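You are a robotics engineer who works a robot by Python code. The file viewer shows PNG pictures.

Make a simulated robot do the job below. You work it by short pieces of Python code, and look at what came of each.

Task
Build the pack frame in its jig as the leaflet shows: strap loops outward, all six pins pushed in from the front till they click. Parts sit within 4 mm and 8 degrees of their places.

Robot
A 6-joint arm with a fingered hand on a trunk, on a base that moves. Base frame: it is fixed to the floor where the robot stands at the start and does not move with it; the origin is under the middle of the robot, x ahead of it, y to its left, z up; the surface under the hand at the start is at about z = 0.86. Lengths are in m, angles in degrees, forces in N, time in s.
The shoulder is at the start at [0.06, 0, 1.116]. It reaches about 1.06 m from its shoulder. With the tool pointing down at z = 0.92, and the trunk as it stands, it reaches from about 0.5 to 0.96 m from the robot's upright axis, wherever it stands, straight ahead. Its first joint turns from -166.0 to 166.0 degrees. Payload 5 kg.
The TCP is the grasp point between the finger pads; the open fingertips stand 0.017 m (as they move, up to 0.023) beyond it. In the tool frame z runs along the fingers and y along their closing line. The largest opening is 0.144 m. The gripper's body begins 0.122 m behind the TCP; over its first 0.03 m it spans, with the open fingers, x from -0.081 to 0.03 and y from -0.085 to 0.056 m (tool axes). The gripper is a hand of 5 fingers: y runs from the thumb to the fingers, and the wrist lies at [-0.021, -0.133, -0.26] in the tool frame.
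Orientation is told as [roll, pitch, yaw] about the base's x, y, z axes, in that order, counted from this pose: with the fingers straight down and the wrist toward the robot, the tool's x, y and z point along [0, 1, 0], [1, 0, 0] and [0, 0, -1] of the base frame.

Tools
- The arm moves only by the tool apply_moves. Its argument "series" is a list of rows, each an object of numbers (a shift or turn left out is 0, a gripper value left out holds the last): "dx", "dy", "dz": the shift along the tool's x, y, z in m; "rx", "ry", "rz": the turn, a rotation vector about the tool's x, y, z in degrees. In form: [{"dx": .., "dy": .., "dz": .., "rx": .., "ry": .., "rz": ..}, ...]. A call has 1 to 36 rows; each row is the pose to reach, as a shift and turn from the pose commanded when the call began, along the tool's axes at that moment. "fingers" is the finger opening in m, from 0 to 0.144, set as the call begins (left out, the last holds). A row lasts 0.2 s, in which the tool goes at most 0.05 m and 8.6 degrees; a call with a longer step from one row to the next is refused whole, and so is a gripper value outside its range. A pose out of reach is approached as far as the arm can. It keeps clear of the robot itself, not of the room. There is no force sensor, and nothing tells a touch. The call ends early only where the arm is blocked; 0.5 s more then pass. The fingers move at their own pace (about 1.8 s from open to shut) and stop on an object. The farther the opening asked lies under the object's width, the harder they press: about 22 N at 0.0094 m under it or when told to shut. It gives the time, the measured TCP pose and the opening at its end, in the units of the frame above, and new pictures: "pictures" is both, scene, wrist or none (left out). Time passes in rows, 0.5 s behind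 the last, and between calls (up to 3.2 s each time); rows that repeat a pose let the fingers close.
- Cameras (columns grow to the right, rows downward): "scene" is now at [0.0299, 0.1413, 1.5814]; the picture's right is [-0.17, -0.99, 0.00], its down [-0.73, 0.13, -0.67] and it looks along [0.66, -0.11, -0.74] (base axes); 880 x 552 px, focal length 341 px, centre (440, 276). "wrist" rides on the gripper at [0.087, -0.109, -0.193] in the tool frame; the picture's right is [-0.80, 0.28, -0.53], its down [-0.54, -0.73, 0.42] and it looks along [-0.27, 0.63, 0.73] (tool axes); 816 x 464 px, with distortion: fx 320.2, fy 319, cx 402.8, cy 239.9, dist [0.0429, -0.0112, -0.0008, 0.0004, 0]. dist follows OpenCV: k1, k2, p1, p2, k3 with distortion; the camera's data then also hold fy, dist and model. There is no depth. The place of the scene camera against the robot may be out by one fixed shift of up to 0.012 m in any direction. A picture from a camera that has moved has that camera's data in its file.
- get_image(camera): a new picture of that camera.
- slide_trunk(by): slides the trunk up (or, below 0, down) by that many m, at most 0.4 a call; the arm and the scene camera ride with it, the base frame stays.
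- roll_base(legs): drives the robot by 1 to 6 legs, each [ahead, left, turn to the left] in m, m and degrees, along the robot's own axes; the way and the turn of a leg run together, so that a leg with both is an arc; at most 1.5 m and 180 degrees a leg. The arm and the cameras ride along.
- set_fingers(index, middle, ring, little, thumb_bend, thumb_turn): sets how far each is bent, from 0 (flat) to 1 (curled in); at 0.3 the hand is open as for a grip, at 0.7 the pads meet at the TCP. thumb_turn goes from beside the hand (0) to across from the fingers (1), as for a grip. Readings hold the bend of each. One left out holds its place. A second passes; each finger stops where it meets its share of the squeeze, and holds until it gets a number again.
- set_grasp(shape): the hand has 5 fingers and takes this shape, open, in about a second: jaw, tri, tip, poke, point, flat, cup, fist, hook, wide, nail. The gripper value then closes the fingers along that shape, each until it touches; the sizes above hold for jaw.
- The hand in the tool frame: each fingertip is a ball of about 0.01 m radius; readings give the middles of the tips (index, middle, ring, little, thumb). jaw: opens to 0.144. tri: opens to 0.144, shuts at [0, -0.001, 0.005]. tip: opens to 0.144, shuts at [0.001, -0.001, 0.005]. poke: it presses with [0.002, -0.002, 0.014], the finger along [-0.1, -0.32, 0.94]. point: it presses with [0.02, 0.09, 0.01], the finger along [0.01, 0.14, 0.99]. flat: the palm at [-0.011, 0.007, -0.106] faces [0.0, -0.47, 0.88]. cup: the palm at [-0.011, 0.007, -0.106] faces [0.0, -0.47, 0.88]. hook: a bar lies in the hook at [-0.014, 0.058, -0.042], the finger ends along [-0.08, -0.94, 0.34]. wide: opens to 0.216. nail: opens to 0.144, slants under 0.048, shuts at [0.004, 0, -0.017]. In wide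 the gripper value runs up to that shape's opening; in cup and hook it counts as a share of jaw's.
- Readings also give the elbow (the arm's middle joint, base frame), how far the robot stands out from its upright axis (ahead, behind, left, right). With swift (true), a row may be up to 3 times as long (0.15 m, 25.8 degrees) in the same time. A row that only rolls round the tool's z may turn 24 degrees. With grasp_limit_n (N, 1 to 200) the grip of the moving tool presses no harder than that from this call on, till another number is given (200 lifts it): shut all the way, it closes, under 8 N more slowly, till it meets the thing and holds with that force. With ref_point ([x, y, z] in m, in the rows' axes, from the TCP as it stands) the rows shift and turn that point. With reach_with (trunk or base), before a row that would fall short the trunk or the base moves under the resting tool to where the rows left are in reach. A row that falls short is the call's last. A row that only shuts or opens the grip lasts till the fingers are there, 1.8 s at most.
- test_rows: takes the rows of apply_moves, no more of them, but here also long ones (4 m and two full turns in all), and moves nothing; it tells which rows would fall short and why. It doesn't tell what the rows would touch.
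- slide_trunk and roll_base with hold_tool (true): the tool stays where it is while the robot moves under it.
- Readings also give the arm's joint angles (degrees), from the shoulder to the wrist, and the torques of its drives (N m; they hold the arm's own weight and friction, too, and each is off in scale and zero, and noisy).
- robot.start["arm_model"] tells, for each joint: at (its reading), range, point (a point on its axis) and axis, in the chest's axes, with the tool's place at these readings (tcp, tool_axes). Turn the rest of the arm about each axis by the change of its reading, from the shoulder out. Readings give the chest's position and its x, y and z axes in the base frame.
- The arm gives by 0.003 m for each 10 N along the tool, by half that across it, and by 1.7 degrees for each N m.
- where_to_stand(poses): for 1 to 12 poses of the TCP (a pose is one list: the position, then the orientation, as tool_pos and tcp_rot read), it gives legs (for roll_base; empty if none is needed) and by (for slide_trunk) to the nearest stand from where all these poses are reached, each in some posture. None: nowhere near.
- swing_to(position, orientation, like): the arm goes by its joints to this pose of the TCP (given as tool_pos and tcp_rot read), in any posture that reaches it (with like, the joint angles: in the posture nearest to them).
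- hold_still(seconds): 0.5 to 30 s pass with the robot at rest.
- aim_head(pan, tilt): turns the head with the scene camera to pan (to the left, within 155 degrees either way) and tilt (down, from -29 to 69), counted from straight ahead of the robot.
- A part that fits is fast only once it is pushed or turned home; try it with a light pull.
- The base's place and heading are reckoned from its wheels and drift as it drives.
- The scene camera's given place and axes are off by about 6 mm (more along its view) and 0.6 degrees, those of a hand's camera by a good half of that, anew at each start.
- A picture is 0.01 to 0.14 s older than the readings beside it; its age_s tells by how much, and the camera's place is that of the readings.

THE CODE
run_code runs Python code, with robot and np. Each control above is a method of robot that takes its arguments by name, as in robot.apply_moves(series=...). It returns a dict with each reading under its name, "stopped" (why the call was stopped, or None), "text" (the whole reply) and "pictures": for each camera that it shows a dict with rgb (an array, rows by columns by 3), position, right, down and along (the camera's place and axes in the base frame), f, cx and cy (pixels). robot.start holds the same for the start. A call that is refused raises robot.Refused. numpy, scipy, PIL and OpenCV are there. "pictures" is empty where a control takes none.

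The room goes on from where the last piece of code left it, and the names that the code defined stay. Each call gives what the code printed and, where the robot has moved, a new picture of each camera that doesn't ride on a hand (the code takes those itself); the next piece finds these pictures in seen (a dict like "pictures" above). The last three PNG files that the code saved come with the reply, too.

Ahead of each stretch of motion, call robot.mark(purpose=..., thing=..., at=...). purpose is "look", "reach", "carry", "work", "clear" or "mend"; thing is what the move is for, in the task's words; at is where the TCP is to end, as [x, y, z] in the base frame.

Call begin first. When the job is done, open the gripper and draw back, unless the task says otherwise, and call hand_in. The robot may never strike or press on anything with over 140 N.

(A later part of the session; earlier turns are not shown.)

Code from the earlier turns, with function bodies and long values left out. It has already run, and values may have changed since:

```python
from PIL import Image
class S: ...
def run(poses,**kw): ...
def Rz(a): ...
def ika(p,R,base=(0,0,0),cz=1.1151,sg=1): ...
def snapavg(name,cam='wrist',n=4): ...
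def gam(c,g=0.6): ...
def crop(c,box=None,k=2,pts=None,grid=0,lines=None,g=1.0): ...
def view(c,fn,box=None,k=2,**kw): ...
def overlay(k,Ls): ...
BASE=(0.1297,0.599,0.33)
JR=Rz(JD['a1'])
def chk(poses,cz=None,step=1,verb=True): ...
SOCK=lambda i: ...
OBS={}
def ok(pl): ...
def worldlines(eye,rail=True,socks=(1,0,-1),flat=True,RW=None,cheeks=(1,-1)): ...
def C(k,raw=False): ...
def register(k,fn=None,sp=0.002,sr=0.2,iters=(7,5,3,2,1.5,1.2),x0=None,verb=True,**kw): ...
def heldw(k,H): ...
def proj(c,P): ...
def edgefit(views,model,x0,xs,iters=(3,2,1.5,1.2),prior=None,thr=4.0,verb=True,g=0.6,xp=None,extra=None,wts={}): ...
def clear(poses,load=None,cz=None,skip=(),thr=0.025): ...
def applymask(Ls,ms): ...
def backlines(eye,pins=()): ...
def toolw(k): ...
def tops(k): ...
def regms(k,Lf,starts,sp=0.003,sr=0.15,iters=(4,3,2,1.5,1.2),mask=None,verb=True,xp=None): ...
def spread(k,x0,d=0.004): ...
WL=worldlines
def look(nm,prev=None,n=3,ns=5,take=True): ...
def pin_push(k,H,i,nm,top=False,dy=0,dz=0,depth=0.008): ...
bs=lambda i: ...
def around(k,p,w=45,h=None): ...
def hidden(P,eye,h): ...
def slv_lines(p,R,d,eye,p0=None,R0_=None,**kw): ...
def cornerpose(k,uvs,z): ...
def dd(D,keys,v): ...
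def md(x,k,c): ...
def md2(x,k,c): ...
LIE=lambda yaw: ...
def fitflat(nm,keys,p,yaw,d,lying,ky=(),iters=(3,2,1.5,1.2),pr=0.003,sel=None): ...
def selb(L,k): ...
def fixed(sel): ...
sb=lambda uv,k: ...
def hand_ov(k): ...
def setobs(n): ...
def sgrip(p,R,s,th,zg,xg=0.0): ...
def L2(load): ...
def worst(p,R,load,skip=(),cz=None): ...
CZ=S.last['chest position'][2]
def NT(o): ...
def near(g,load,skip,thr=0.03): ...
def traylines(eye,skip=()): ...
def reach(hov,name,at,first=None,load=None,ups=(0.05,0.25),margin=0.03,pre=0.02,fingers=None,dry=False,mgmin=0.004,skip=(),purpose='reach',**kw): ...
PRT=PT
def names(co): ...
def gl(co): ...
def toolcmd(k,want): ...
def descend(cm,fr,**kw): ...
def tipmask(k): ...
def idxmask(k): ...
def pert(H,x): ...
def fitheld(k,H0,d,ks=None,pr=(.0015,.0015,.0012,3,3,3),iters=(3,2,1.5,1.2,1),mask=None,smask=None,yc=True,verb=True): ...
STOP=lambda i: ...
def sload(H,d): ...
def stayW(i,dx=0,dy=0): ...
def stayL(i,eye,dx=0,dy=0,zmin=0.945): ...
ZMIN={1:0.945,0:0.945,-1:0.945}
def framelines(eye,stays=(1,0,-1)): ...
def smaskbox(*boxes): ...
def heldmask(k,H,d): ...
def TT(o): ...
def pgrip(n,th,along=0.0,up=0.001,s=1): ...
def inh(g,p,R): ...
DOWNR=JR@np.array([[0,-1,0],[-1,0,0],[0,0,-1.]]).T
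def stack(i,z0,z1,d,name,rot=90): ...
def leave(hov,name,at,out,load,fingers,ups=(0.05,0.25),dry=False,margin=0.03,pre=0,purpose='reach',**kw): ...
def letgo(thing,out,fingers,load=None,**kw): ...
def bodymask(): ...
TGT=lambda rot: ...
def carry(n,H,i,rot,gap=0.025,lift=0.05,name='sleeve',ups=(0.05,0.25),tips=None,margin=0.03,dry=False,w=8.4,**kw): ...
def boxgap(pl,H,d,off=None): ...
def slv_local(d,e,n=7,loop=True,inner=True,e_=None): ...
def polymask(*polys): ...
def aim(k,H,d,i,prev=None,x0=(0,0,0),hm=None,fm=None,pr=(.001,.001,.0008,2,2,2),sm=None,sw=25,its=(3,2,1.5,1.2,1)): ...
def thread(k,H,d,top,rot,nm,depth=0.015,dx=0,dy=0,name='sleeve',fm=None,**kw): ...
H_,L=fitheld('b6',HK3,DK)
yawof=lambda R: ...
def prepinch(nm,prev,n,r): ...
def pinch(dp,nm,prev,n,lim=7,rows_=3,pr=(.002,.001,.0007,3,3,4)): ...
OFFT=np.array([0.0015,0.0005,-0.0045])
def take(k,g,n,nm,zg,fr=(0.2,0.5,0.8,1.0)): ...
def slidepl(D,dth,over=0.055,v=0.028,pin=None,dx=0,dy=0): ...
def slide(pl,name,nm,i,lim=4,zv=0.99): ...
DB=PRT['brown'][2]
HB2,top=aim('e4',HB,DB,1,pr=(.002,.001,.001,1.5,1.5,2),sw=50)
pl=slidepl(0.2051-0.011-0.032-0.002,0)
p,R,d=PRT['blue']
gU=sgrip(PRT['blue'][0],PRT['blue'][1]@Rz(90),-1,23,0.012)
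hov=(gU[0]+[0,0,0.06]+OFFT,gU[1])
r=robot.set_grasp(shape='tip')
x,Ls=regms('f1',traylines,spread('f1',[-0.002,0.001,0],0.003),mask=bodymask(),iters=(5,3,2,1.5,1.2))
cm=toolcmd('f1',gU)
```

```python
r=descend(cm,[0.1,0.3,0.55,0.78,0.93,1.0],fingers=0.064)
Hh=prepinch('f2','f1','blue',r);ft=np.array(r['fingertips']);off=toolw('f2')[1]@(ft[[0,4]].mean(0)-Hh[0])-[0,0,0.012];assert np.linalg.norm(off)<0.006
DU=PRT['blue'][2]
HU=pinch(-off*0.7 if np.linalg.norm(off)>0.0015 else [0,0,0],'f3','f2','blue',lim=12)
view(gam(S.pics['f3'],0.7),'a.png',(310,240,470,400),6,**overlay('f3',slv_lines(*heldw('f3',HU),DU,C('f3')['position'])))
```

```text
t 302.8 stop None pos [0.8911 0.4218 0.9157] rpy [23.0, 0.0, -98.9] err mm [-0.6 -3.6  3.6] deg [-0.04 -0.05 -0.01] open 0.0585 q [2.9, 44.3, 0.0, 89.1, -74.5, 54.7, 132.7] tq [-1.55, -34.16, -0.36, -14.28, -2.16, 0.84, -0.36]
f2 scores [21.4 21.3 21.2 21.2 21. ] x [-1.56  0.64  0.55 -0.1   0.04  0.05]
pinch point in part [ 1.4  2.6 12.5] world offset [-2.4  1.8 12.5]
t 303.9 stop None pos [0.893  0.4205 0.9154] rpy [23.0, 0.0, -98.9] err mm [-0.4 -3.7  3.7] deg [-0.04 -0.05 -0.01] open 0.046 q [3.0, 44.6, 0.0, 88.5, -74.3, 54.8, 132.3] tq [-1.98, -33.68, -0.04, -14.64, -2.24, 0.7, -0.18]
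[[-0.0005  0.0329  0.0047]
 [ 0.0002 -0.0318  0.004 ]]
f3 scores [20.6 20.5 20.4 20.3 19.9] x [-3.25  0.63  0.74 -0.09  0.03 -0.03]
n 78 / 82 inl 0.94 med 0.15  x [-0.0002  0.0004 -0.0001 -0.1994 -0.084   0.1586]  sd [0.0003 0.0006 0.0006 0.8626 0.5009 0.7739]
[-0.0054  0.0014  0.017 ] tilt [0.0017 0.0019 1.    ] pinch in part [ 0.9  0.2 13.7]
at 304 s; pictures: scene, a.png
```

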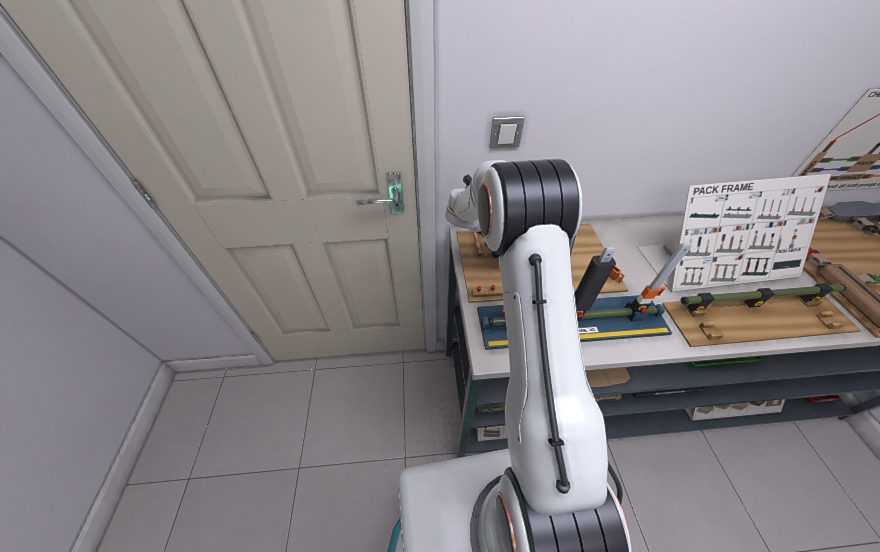

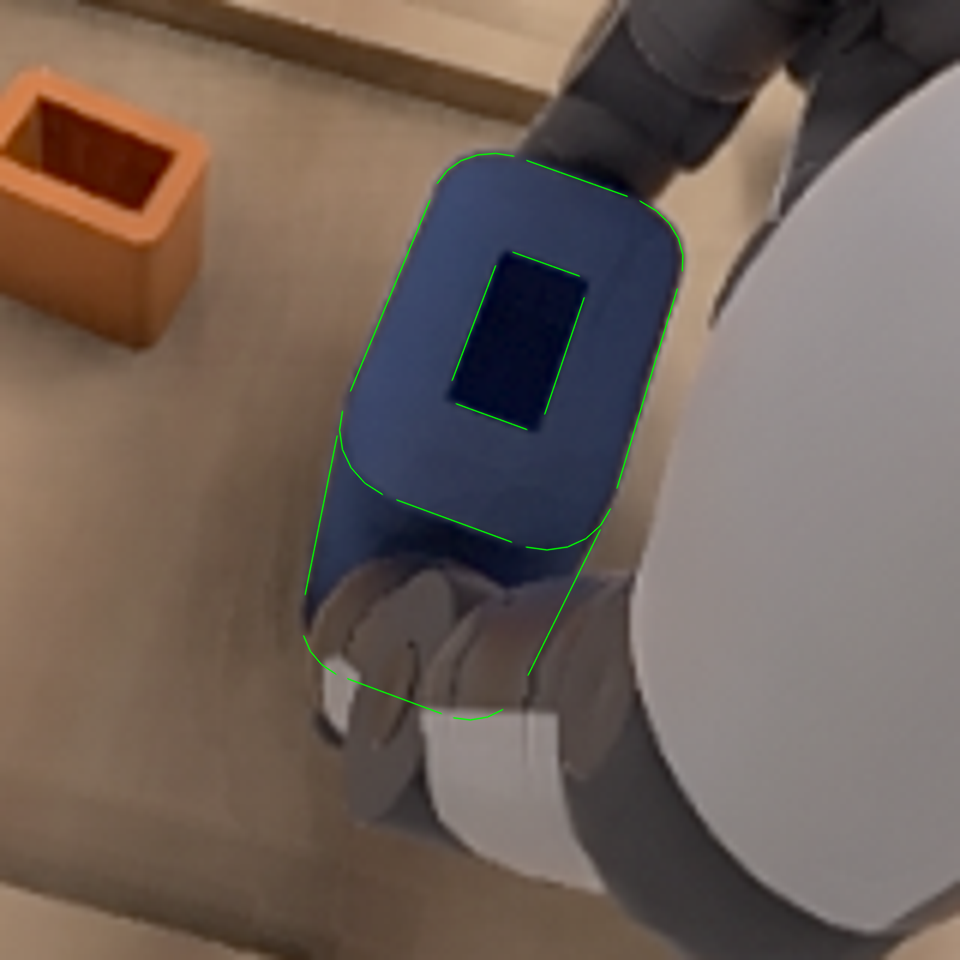

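```python
OFFU=np.array([-0.002,0.0,0.0035])
pl=carry('blue',HU,-1,90,tips=NT(0.047),gap=0.024,dry=True);print(boxgap(pl,HU,DU)[-20:])
r=carry('blue',HU,-1,90,name='blue pad',tips=NT(0.047),gap=0.024)
snapavg('f4',n=3);snapavg('sf4','scene',n=5)
def lean(ks,stays=(1,0)):
    register(ks,fn=WL,sp=0.002,sr=0.1,iters=(3,2,1.5,1.2,1),verb=False);e=C(ks)['position']
    x0=np.mean(tops(ks)[:1])*1e-3
    return edgefit([ks],lambda x,k,c:sum([stayL(i,e,x[0],x[1],zmin=max(ZMIN[i],1.06)) for i in stays],[]),[x0,0],[.001,.001],iters=(2,1.5,1.2,1),prior=[.004,.001],g=0.9,thr=3)
print('lean',lean('sf4'))
HU2,top=aim('f4',HU,DU,-1,sw=40)
view(gam(S.pics['f4'],0.7),'b.png',(220,250,460,464),5,**overlay('f4',framelines(C('f4')['position'])+slv_lines(*PRT['orB'],C('f4')['position'])))
```

```text
transit cost 0.15 viol 0.2 mm len 0.49 zmax 1.22
n 17 min margin 40 max dq 6 d 0.521..0.606 min q6 39 end [ 47.   1. 107. -35.  39.  62.]
near {'stay-1': '8 #36 @1.00'}
[77. 76. 75. 75. 69. 62. 56. 50. 45. 39. 35. 32. 32. 32. 32. 33. 34. 35. 31. 24.]
transit cost 0.15 viol 0.2 mm len 0.49 zmax 1.22
n 17 min margin 40 max dq 6 d 0.521..0.606 min q6 39 end [ 47.   1. 107. -35.  39.  62.]
near {'stay-1': '8 #36 @1.00'}
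t 308.4 stop None pos [0.6083 0.1309 1.2142] rpy [23.1, 0.0, -94.6] err mm [-1.3  0.5  6.4] deg [-0.04  0.03 -0.24] open 0.0448 q [47.1, 0.8, 0.0, 106.3, -34.8, 40.0, 60.8] tq [-1.56, -22.43, -0.22, -19.12, -1.42, -1.74, -0.22]
[[0.0005, 0.0322, 0.005], [-0.012, -0.0033, -0.0841], [-0.0367, -0.0067, -0.0926], [-0.0517, -0.0074, -0.0996], [-0.0024, -0.0316, 0.0042]]
n 158 / 162 inl 0.85 med 0.25  x [-0.0004 -0.0012]  sd [0.0007 0.0005]
lean [-0.0004 -0.0012]
f4 scores [22.  21.8 21.7 21.5 17.5] x [0.1  2.73 0.01 0.06 0.04 0.01]
n 76 / 81 inl 0.93 med 0.19  x [-0.0007  0.0003 -0.0001 -0.042  -0.3067 -1.3446]  sd [0.0003 0.0006 0.0006 0.7891 0.4899 0.7327]
n 74 / 84 inl 0.96 med 0.14  x [-0.0007 -0.0011]  sd [0.0006 0.0008]
bottom vs tip (back,left,up) mm [ 0.1  4.3 28.1] axis [0.005 0.009 1.   ] yaw 91.1
at 308 s; pictures: scene, a.png, b.png
```

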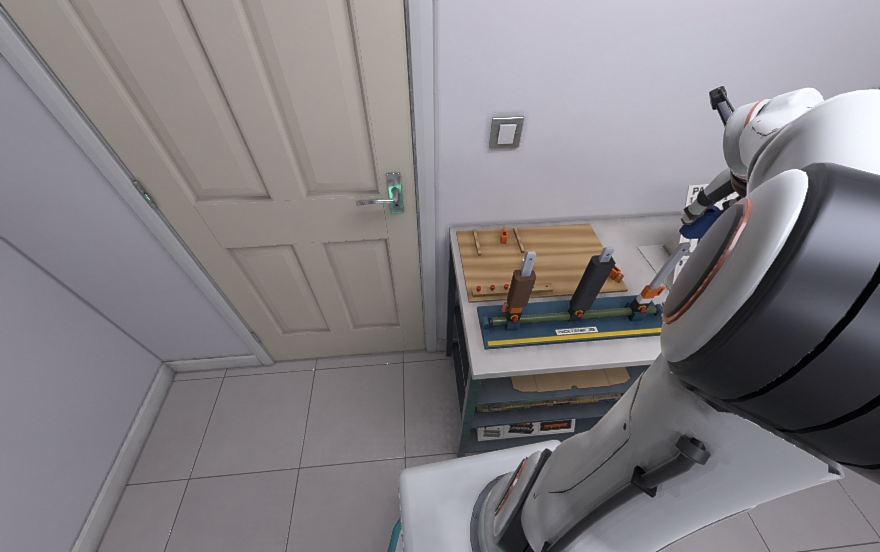

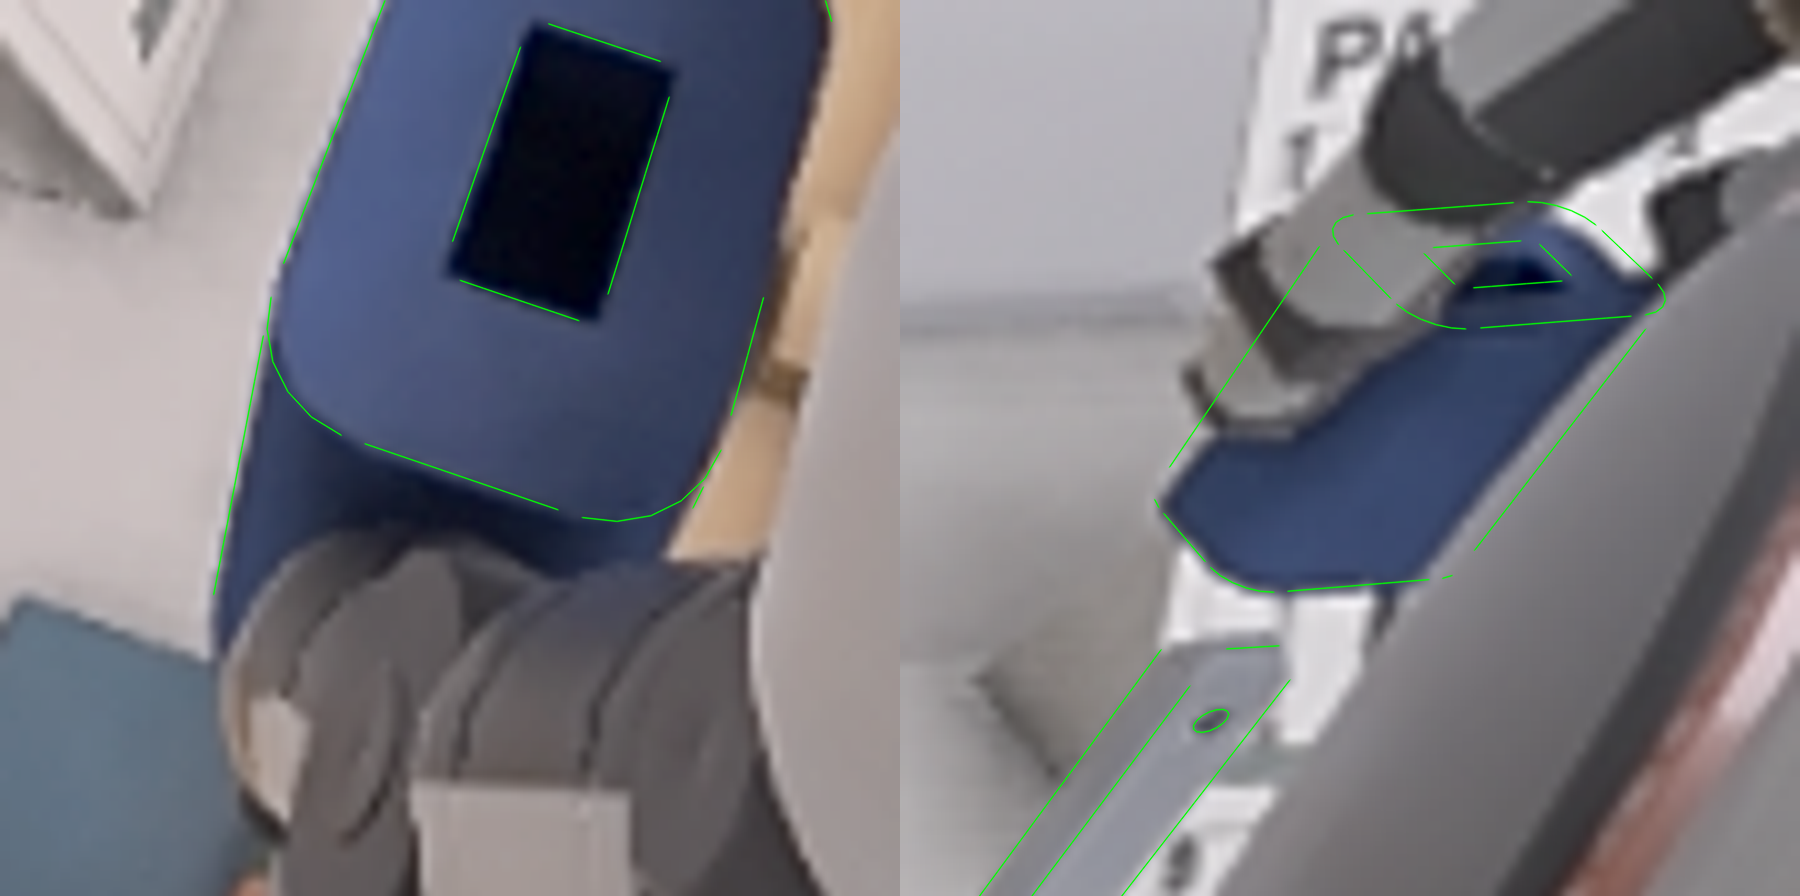

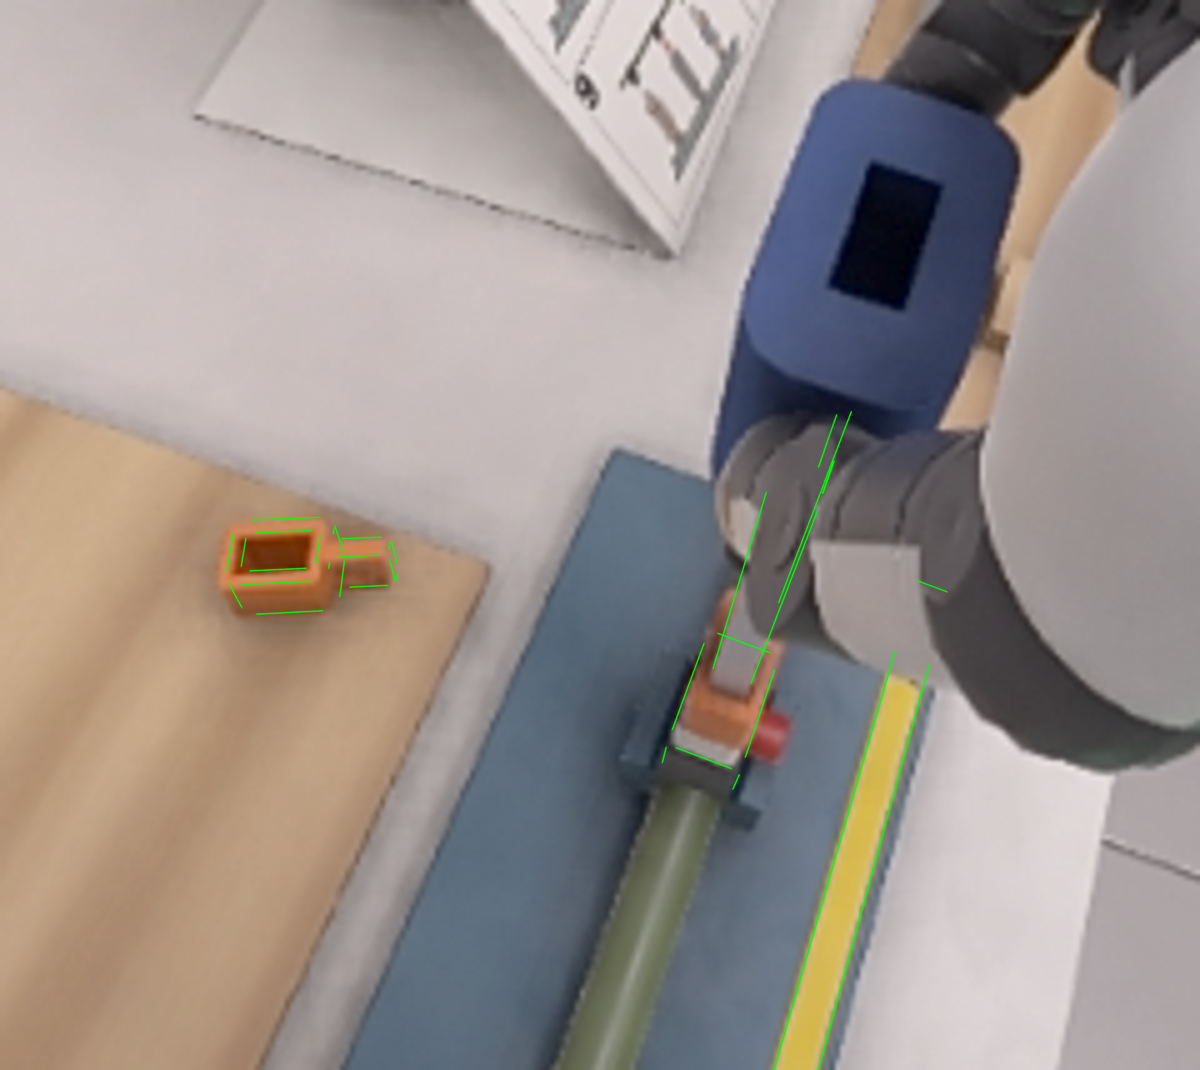

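```python
k='f4';M=heldmask(k,HU2,DU)
x,Ls=regms(k,lambda e:worldlines(e)+slv_lines(*PRT['orB'],e)+backlines(e)[:9]+slv_lines(*PRT['R2'],e)[:8],spread(k,[-0.001,0.001,-0.001],0.002),mask=M)
p,R=heldw(k,HU2);print(np.round(JR.T@(p-R[:,2]*DU['h']-top)*1e3,1))
# the scene picture alone: shift of the pad, seen from there
ks='sf4';u,v=proj(C(ks),(heldw(k,HU2)[0]+[0,0,DU['h']]+top)/2)[0];e=C(ks)['position']
L0=slv_lines(p,R,DU,e);uvb=proj(C(ks),p-R[:,2]*DU['h'])[0];print(uvb)
ms=[(lambda uv:(uv[:,1]>uvb[1]-8)&(uv[:,0]<uvb[0]+6))(proj(C(ks),l)) for l in L0]
xs=edgefit([ks],lambda x,k_,c:applymask(slv_lines(p+JR@x,R,DU,e,p,R),ms),[0,0,0],[.001]*3,iters=(2,1.5,1.2),prior=[.0015]*3,g=1.0)
view(gam(S.pics[ks],0.8),'a.png',(665,200,725,260),15,**overlay(ks,L0+stayL(-1,e,-0.0007,-0.0011,zmin=1.05)))
```

```text
f4 scores [21.7 21.6 21.6 21.6 21.5] x [-0.25  1.07 -3.22  0.01  0.07 -0.06]
[-0.4  2.4 25. ]
[691.793  233.6189]
n 18 / 18 inl 1.0 med 0.14  x [ 0.0004 -0.0004  0.0009]  sd [0.0011 0.0011 0.0009]
at 308 s; pictures: a.png
```

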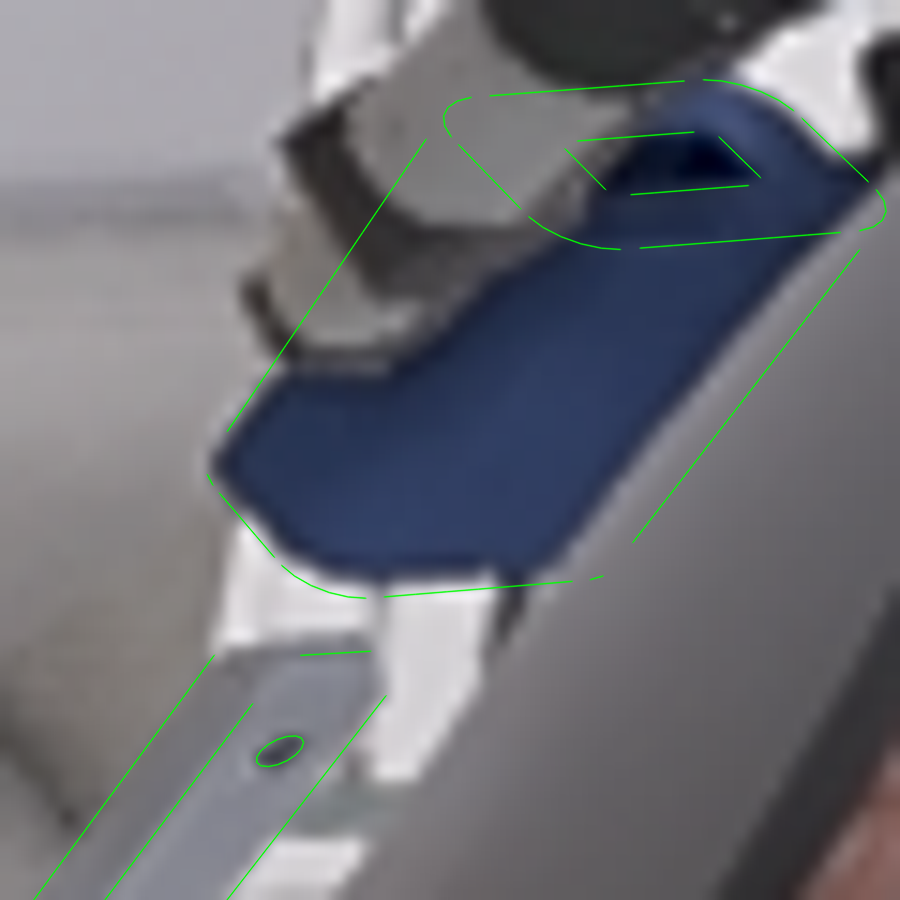

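```python
HU3=thread('f4',HU2,DU,top,90,'f5',depth=0.014,dx=-0.0002,dy=-0.0005,name='blue pad')
pl=slidepl(0.2051-0.012-0.0528-0.002,0.0,v=0.024);chk(pl);clear(pl,None,thr=0.03);print(ok(pl))
```

```text
t 310.1 stop None pos [0.6088 0.124  1.1733] rpy [23.6, 0.5, -95.5] err mm [-0.5 -3.   4.4] deg [-0.11 -0.15 -0.14] open 0.045 q [47.5, 3.0, 0.0, 109.5, -36.8, 34.3, 67.5] tq [-1.91, -23.5, -0.21, -20.04, -1.43, -1.41, -0.27]
n 78 / 80 inl 0.91 med 0.18  x [ 0.0006  0.0003  0.0004 -0.4007  0.3212  1.1282]  sd [0.0003 0.0008 0.0009 0.9136 0.524  0.7975]
slip mm [0.6 0.3 0.4] deg [-0.4  0.3  1.1] [[0.0005, 0.0322, 0.005], [-0.0009, -0.0322, 0.0034]] Fz 0.5
n 10 min margin 27 max dq 8 d 0.461..0.504 min q6 18 end [ 47.  14. 118. -67.  18. 109.]
near {'stay-1': '9 #2 @1.00'}
True
at 310 s; pictures: scene, a.png
```

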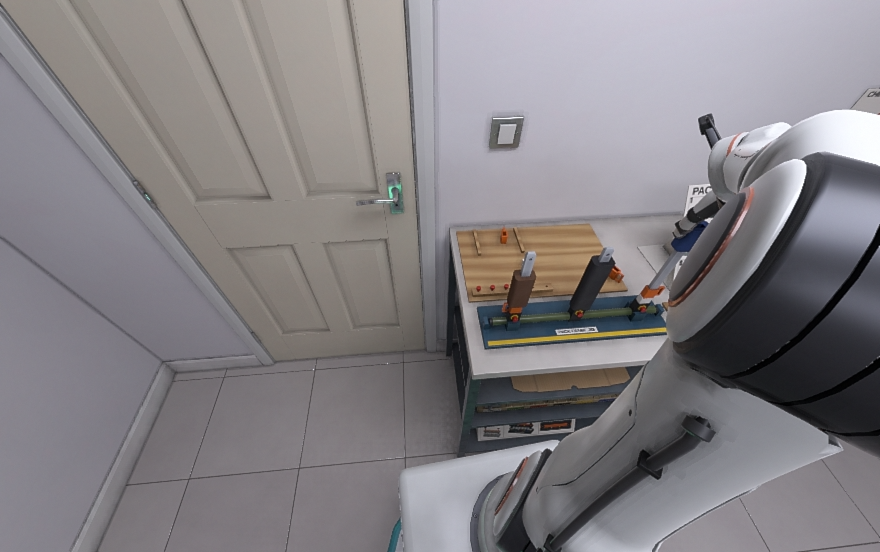

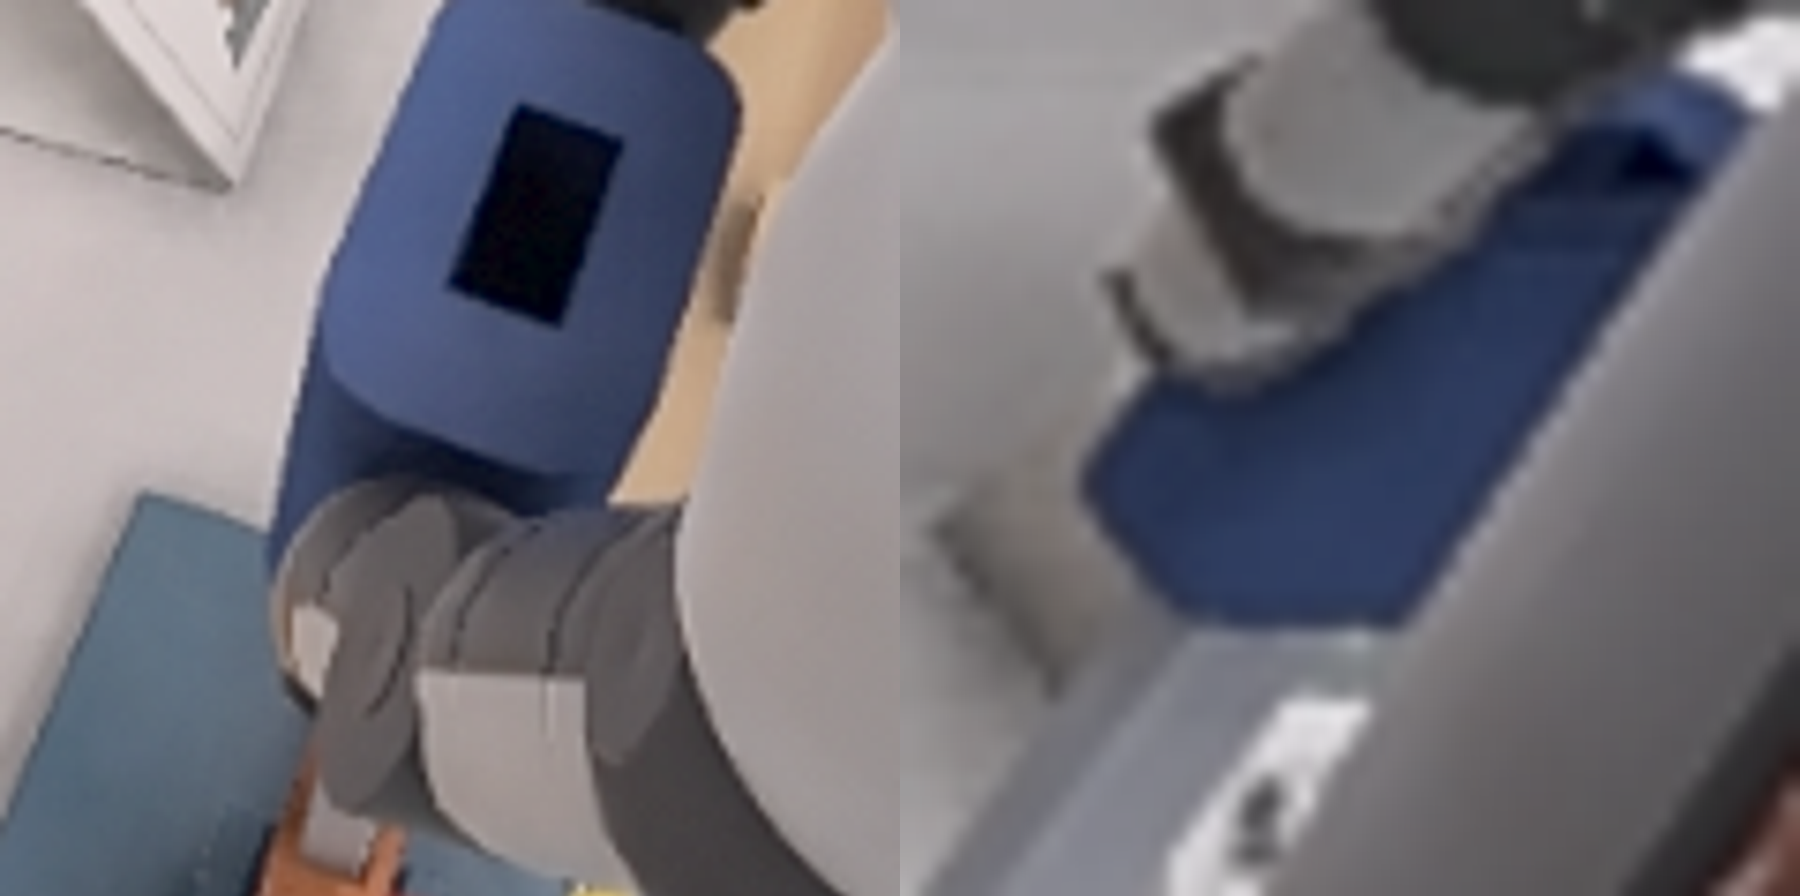

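```python
import inspect
slide(pl,'blue pad','f6',-1,lim=6,zv=1.02)
print(S.p,S.last['stopped'])
```

```text
near {'stay-1': '9 #2 @1.00'}
t 312.3 stop None pos [0.6102 0.1232 1.0367] rpy [23.7, 0.5, -95.5] err mm [ 0.9 -3.8  6.1] deg [-0.12 -0.25 -0.14] open 0.0424 q [47.5, 13.5, 0.0, 118.2, -65.5, 17.7, 107.1] tq [-1.58, -24.05, 0.37, -17.47, -1.21, -0.13, -0.18]
[[0.0, 0.0317, 0.0056], [-0.0009, -0.0325, 0.0034]]
[0.6093 0.127  1.0306] None
at 312 s; pictures: scene, a.png
```

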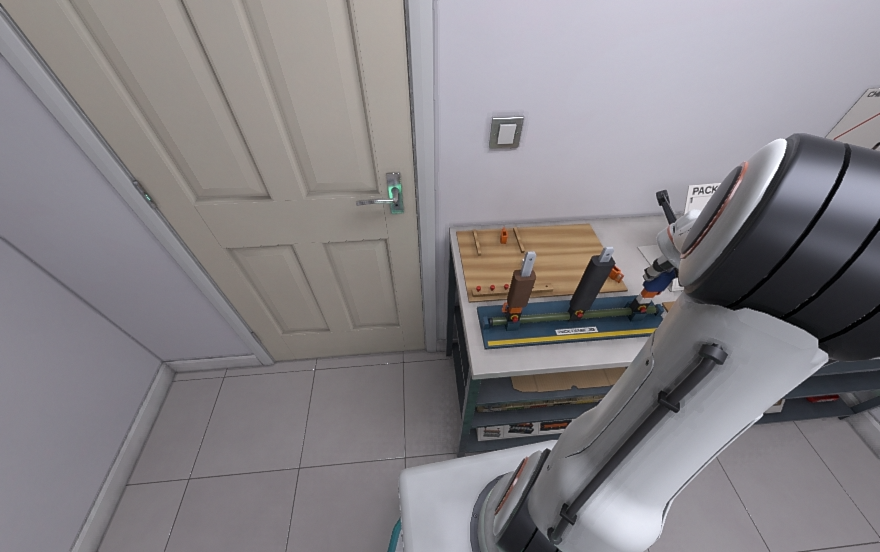

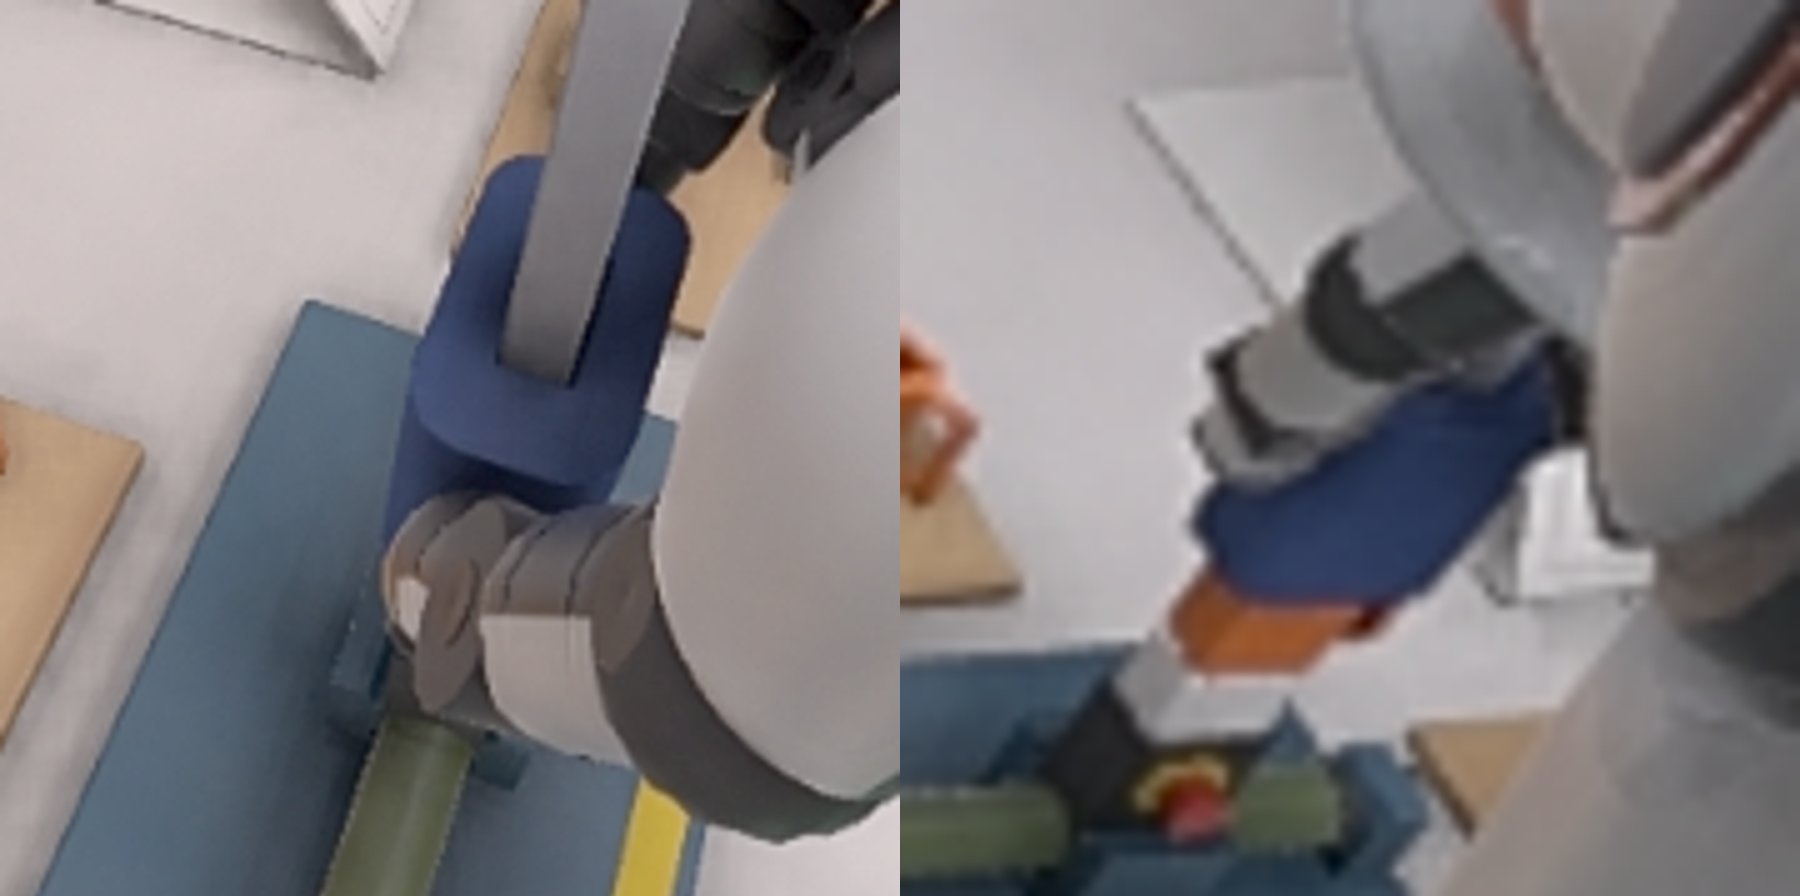

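```python
stack(-1,0.9874,0.9874+2*DU['h'],DU,'R3');PRT.pop('blue')
r=letgo('blue pad',[[-0.004,0,0.03],[-0.01,0,0.09],[-0.012,0,0.14]],0.07,NT(0.07),grasp_limit_n=200)
snapavg('g0',n=2);snapavg('sg0','scene',n=3)
print({k:(np.round(v[0],4),round(np.degrees(np.arctan2(v[1][1,0],v[1][0,0])),1)) for k,v in PRT.items()})
Image.fromarray(gam(S.pics['g0'],0.8) if isinstance(gam(S.pics['g0'],0.8),np.ndarray) else np.array(gam(S.pics['g0'],0.8))).save('a.png')
```

```text
n 6 min margin 27 max dq 13 d 0.461..0.500 min q6 18 end [ 48.   2. 111. -36.  34.  66.]
near {'stay-1': '11 #2 @0.00', 'R3': '11 #37 @0.00'}
t 315.0 stop None pos [0.5959 0.1259 1.1745] rpy [23.6, 0.5, -95.5] err mm [-1.4 -1.1  3.9] deg [-0.11 -0.15 -0.14] open 0.0692 q [48.7, 1.4, 0.0, 111.1, -35.5, 33.7, 65.8] tq [-1.17, -20.95, 0.01, -19.17, -1.16, -1.71, -0.34]
{'orB': (array([0.7502, 0.1137, 0.8849]), np.float64(-162.7)), 'whiteB': (array([0.8362, 0.3509, 0.8795]), np.float64(109.2)), 'orC': (array([0.9526, 0.3916, 0.8849]), np.float64(-12.4)), 'L1': (array([0.636 , 0.4658, 0.9505]), np.float64(85.4)), 'M1': (array([0.6226, 0.2973, 1.0183]), np.float64(85.4)), 'R1': (array([0.6092, 0.1288, 0.9451]), np.float64(85.4)), 'R2': (array([0.6092, 0.1288, 0.9715]), np.float64(-94.6)), 'L2': (array([0.636 , 0.4658, 1.0182]), np.float64(85.4)), 'R3': (array([0.6092, 0.1288, 1.0174]), np.float64(85.4))}
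at 315 s; pictures: scene, a.png
```

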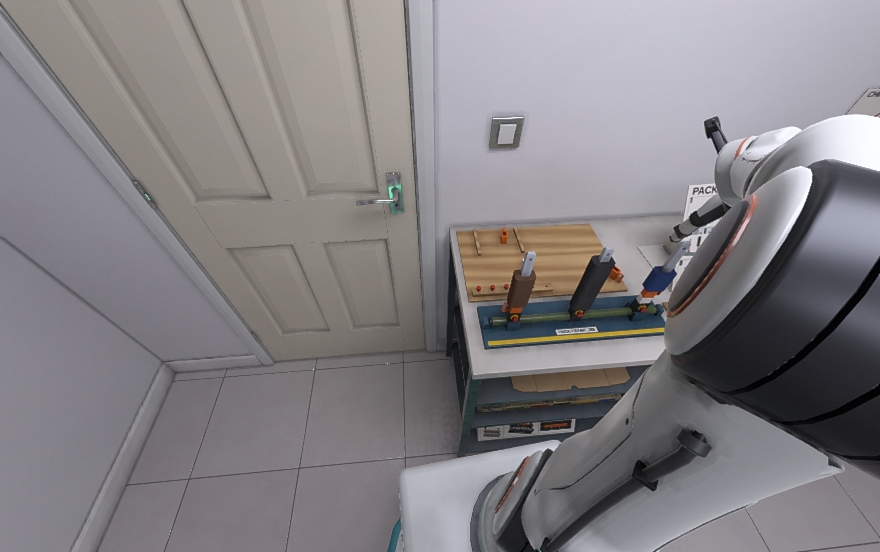

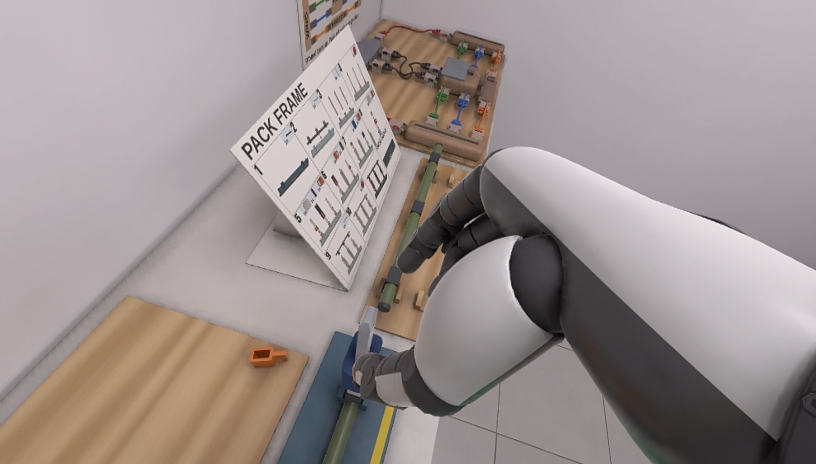

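```python
print(list(OBS.keys()))
p,R,d=PRT['orC']
for s,th in ((1,16),(1,20),(1,24),(1,28)):
    g=sgrip(p,R,s,th,0.008)
    print('pick',s,th,np.round(g[0],3),np.round(ika(*g,BASE,CZ)[0]),round(ika(*g,BASE,CZ)[1],3));print(near(g,NT(0.034),('orC','tray','table'),0.025))
    for z in (1.1397+0.024+0.0159,1.070+0.0159):
        g2=sgrip(np.r_[STOP(1)[:2],z],JR@Rz(90),s,th,0.008);print('   place',np.round(ika(*g2,BASE,CZ)[0]),round(ika(*g2,BASE,CZ)[1],3),near(g2,NT(0.02),(),0.02))
```

```text
['table', 'wall', 'switch', 'leaflet', 'stay-1', 'stay0', 'stay1', 'tube', 'sock1', 'cheek1', 'sock0', 'sock-1', 'cheek-1', 'plate', 'whiteB', 'orB', 'orC', 'pin0', 'pin1', 'pin2', 'holder', 'L1', 'M1', 'R1', 'toprail', 'R2', 'L2', 'R3']
pick 1 16 [0.95  0.391 0.897] [  5.  61.   0.  60. -66.  70. 108.] 0.703
m57 q(-65,70,108) wall:17#0 switch:14#0
   place [ 36. -10.   0. 119.  24.  60. -61.] 0.458 m74 q(23,59,-61) 
   place [ 36.  -5.   0. 127.  37.  48. -72.] 0.412 m71 q(36,47,-71) stay1:4#37 L2:13#39
pick 1 20 [0.95  0.391 0.897] [  5.  58.   0.  65. -68.  65. 117.] 0.686
m55 q(-68,64,116) 
   place [ 38.  -9.   0. 118.  26.  63. -65.] 0.462 m75 q(26,63,-64) 
   place [ 38.  -3.   0. 126.  39.  52. -75.] 0.417 m78 q(38,51,-74) stay1:4#37 L2:13#38
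pick 1 24 [0.95  0.391 0.897] [  5.  56.   0.  70. -71.  60. 126.] 0.67
m46 q(-71,59,125) 
   place [ 40.  -7.   0. 118.  29.  67. -68.] 0.465 m77 q(28,66,-67) 
   place [ 40.  -1.   0. 125.  40.  56. -78.] 0.423 m83 q(40,56,-77) stay1:4#37 L2:13#38
pick 1 28 [0.949 0.391 0.897] [  5.  55.   0.  75. -76.  56. 135.] 0.655
m37 q(-75,56,134) 
   place [ 42.  -5.   0. 117.  31.  70. -70.] 0.468 m79 q(30,70,-70) 
   place [ 42.   2.   0. 124.  42.  60. -80.] 0.428 m86 q(41,60,-80) stay1:4#37 L2:14#39
at 315 s; pictures: none, as the robot has not moved
```

```python
p,R,d=PRT['orC'];g=sgrip(p,R,1,20,0.008);hov=(g[0]+[0,0,0.035]+OFFT,g[1])
pl=reach(hov,'orange strap loop',g[0],load=NT(0.034),pre=0.035,fingers=0.034,dry=True)
print(len(pl));print(np.round([x[0] for x in pl],3))
```

```text
transit cost 0.16 viol 0.3 mm len 0.50 zmax 1.17
n 15 min margin 54 max dq 6 d 0.512..0.686 min q6 36 end [  5.  56.  65. -67.  67. 114.]
near {'switch': '20 #0 @0.98', 'stay-1': '22 #36 @0.00', 'orC': '18 #36 @1.00'}
15
[[0.616 0.131 1.174]
 [0.651 0.145 1.173]
 [0.683 0.163 1.163]
 [0.712 0.183 1.147]
 [0.738 0.205 1.129]
 [0.763 0.227 1.11 ]
 [0.787 0.248 1.09 ]
 [0.811 0.27  1.07 ]
 [0.836 0.292 1.05 ]
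 [0.861 0.314 1.031]
 [0.886 0.335 1.012]
 [0.912 0.357 0.994]
 [0.937 0.379 0.974]
 [0.951 0.392 0.947]
 [0.951 0.392 0.928]]
at 315 s; pictures: none, as the robot has not moved
```

```python
assert ok(pl);robot.mark(purpose='reach',thing='orange strap loop',at=g[0].tolist());r=run(pl,fingers=0.034)
k='g1';snapavg(k)
regms(k,traylines,spread(k,[-0.002,0.001,-0.001],0.003),mask=idxmask(k),iters=(5,3,2,1.5,1.2))
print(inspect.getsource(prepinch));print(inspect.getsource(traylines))
L=traylines(C(k)['position'])
im=crop(gam(S.pics[k],0.8),(0,0,816,464),2.2,**overlay(k,L));im.save('a.png')
```

```text
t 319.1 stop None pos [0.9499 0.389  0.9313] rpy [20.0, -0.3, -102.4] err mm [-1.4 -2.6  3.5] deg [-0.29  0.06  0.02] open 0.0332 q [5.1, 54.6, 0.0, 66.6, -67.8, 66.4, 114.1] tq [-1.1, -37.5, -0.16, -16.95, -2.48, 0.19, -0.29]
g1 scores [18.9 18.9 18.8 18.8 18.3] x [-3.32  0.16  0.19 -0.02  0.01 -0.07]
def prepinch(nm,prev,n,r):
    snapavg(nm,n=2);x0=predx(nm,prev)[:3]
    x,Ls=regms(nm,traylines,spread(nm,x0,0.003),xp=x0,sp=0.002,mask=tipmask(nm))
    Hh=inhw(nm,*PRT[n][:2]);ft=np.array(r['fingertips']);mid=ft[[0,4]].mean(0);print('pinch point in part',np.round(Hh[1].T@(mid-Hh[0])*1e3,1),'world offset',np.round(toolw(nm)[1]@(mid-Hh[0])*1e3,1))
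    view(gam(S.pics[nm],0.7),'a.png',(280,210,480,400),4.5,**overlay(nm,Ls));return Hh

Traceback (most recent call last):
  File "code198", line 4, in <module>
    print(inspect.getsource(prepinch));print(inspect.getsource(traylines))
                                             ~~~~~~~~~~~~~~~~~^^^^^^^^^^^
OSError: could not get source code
at 319 s; pictures: scene
```

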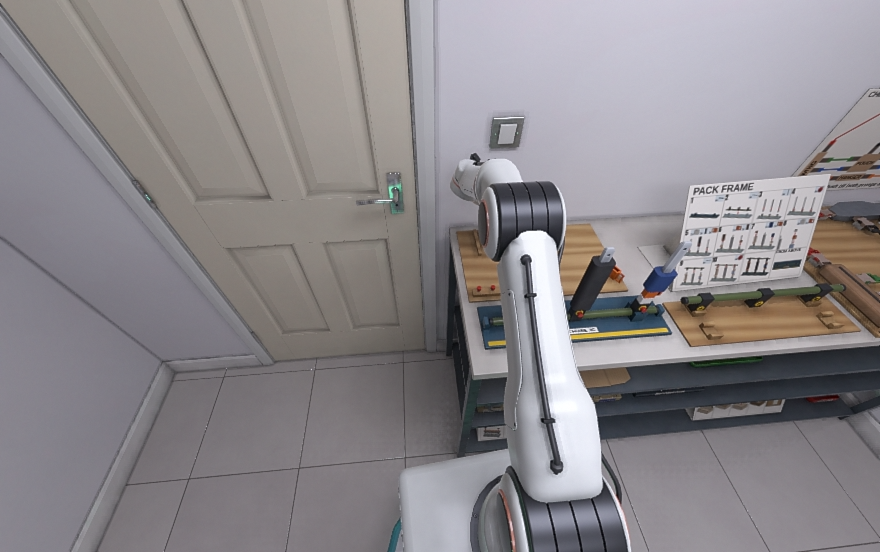

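```python
L=traylines(C(k)['position'])
u,v=proj(C(k),PRT['orC'][0])[0];print(u,v)
im=crop(gam(S.pics[k],0.8),(0,0,816,464),2.2,**overlay(k,L));im.save('b.png')
crop(gam(S.pics[k],0.8),(int(u)-60,int(v)-60,int(u)+60,int(v)+60),7.5,**overlay(k,L)).save('a.png')
```

```text
376.6772288539098 330.88763197023474
at 319 s; pictures: b.png, a.png
```

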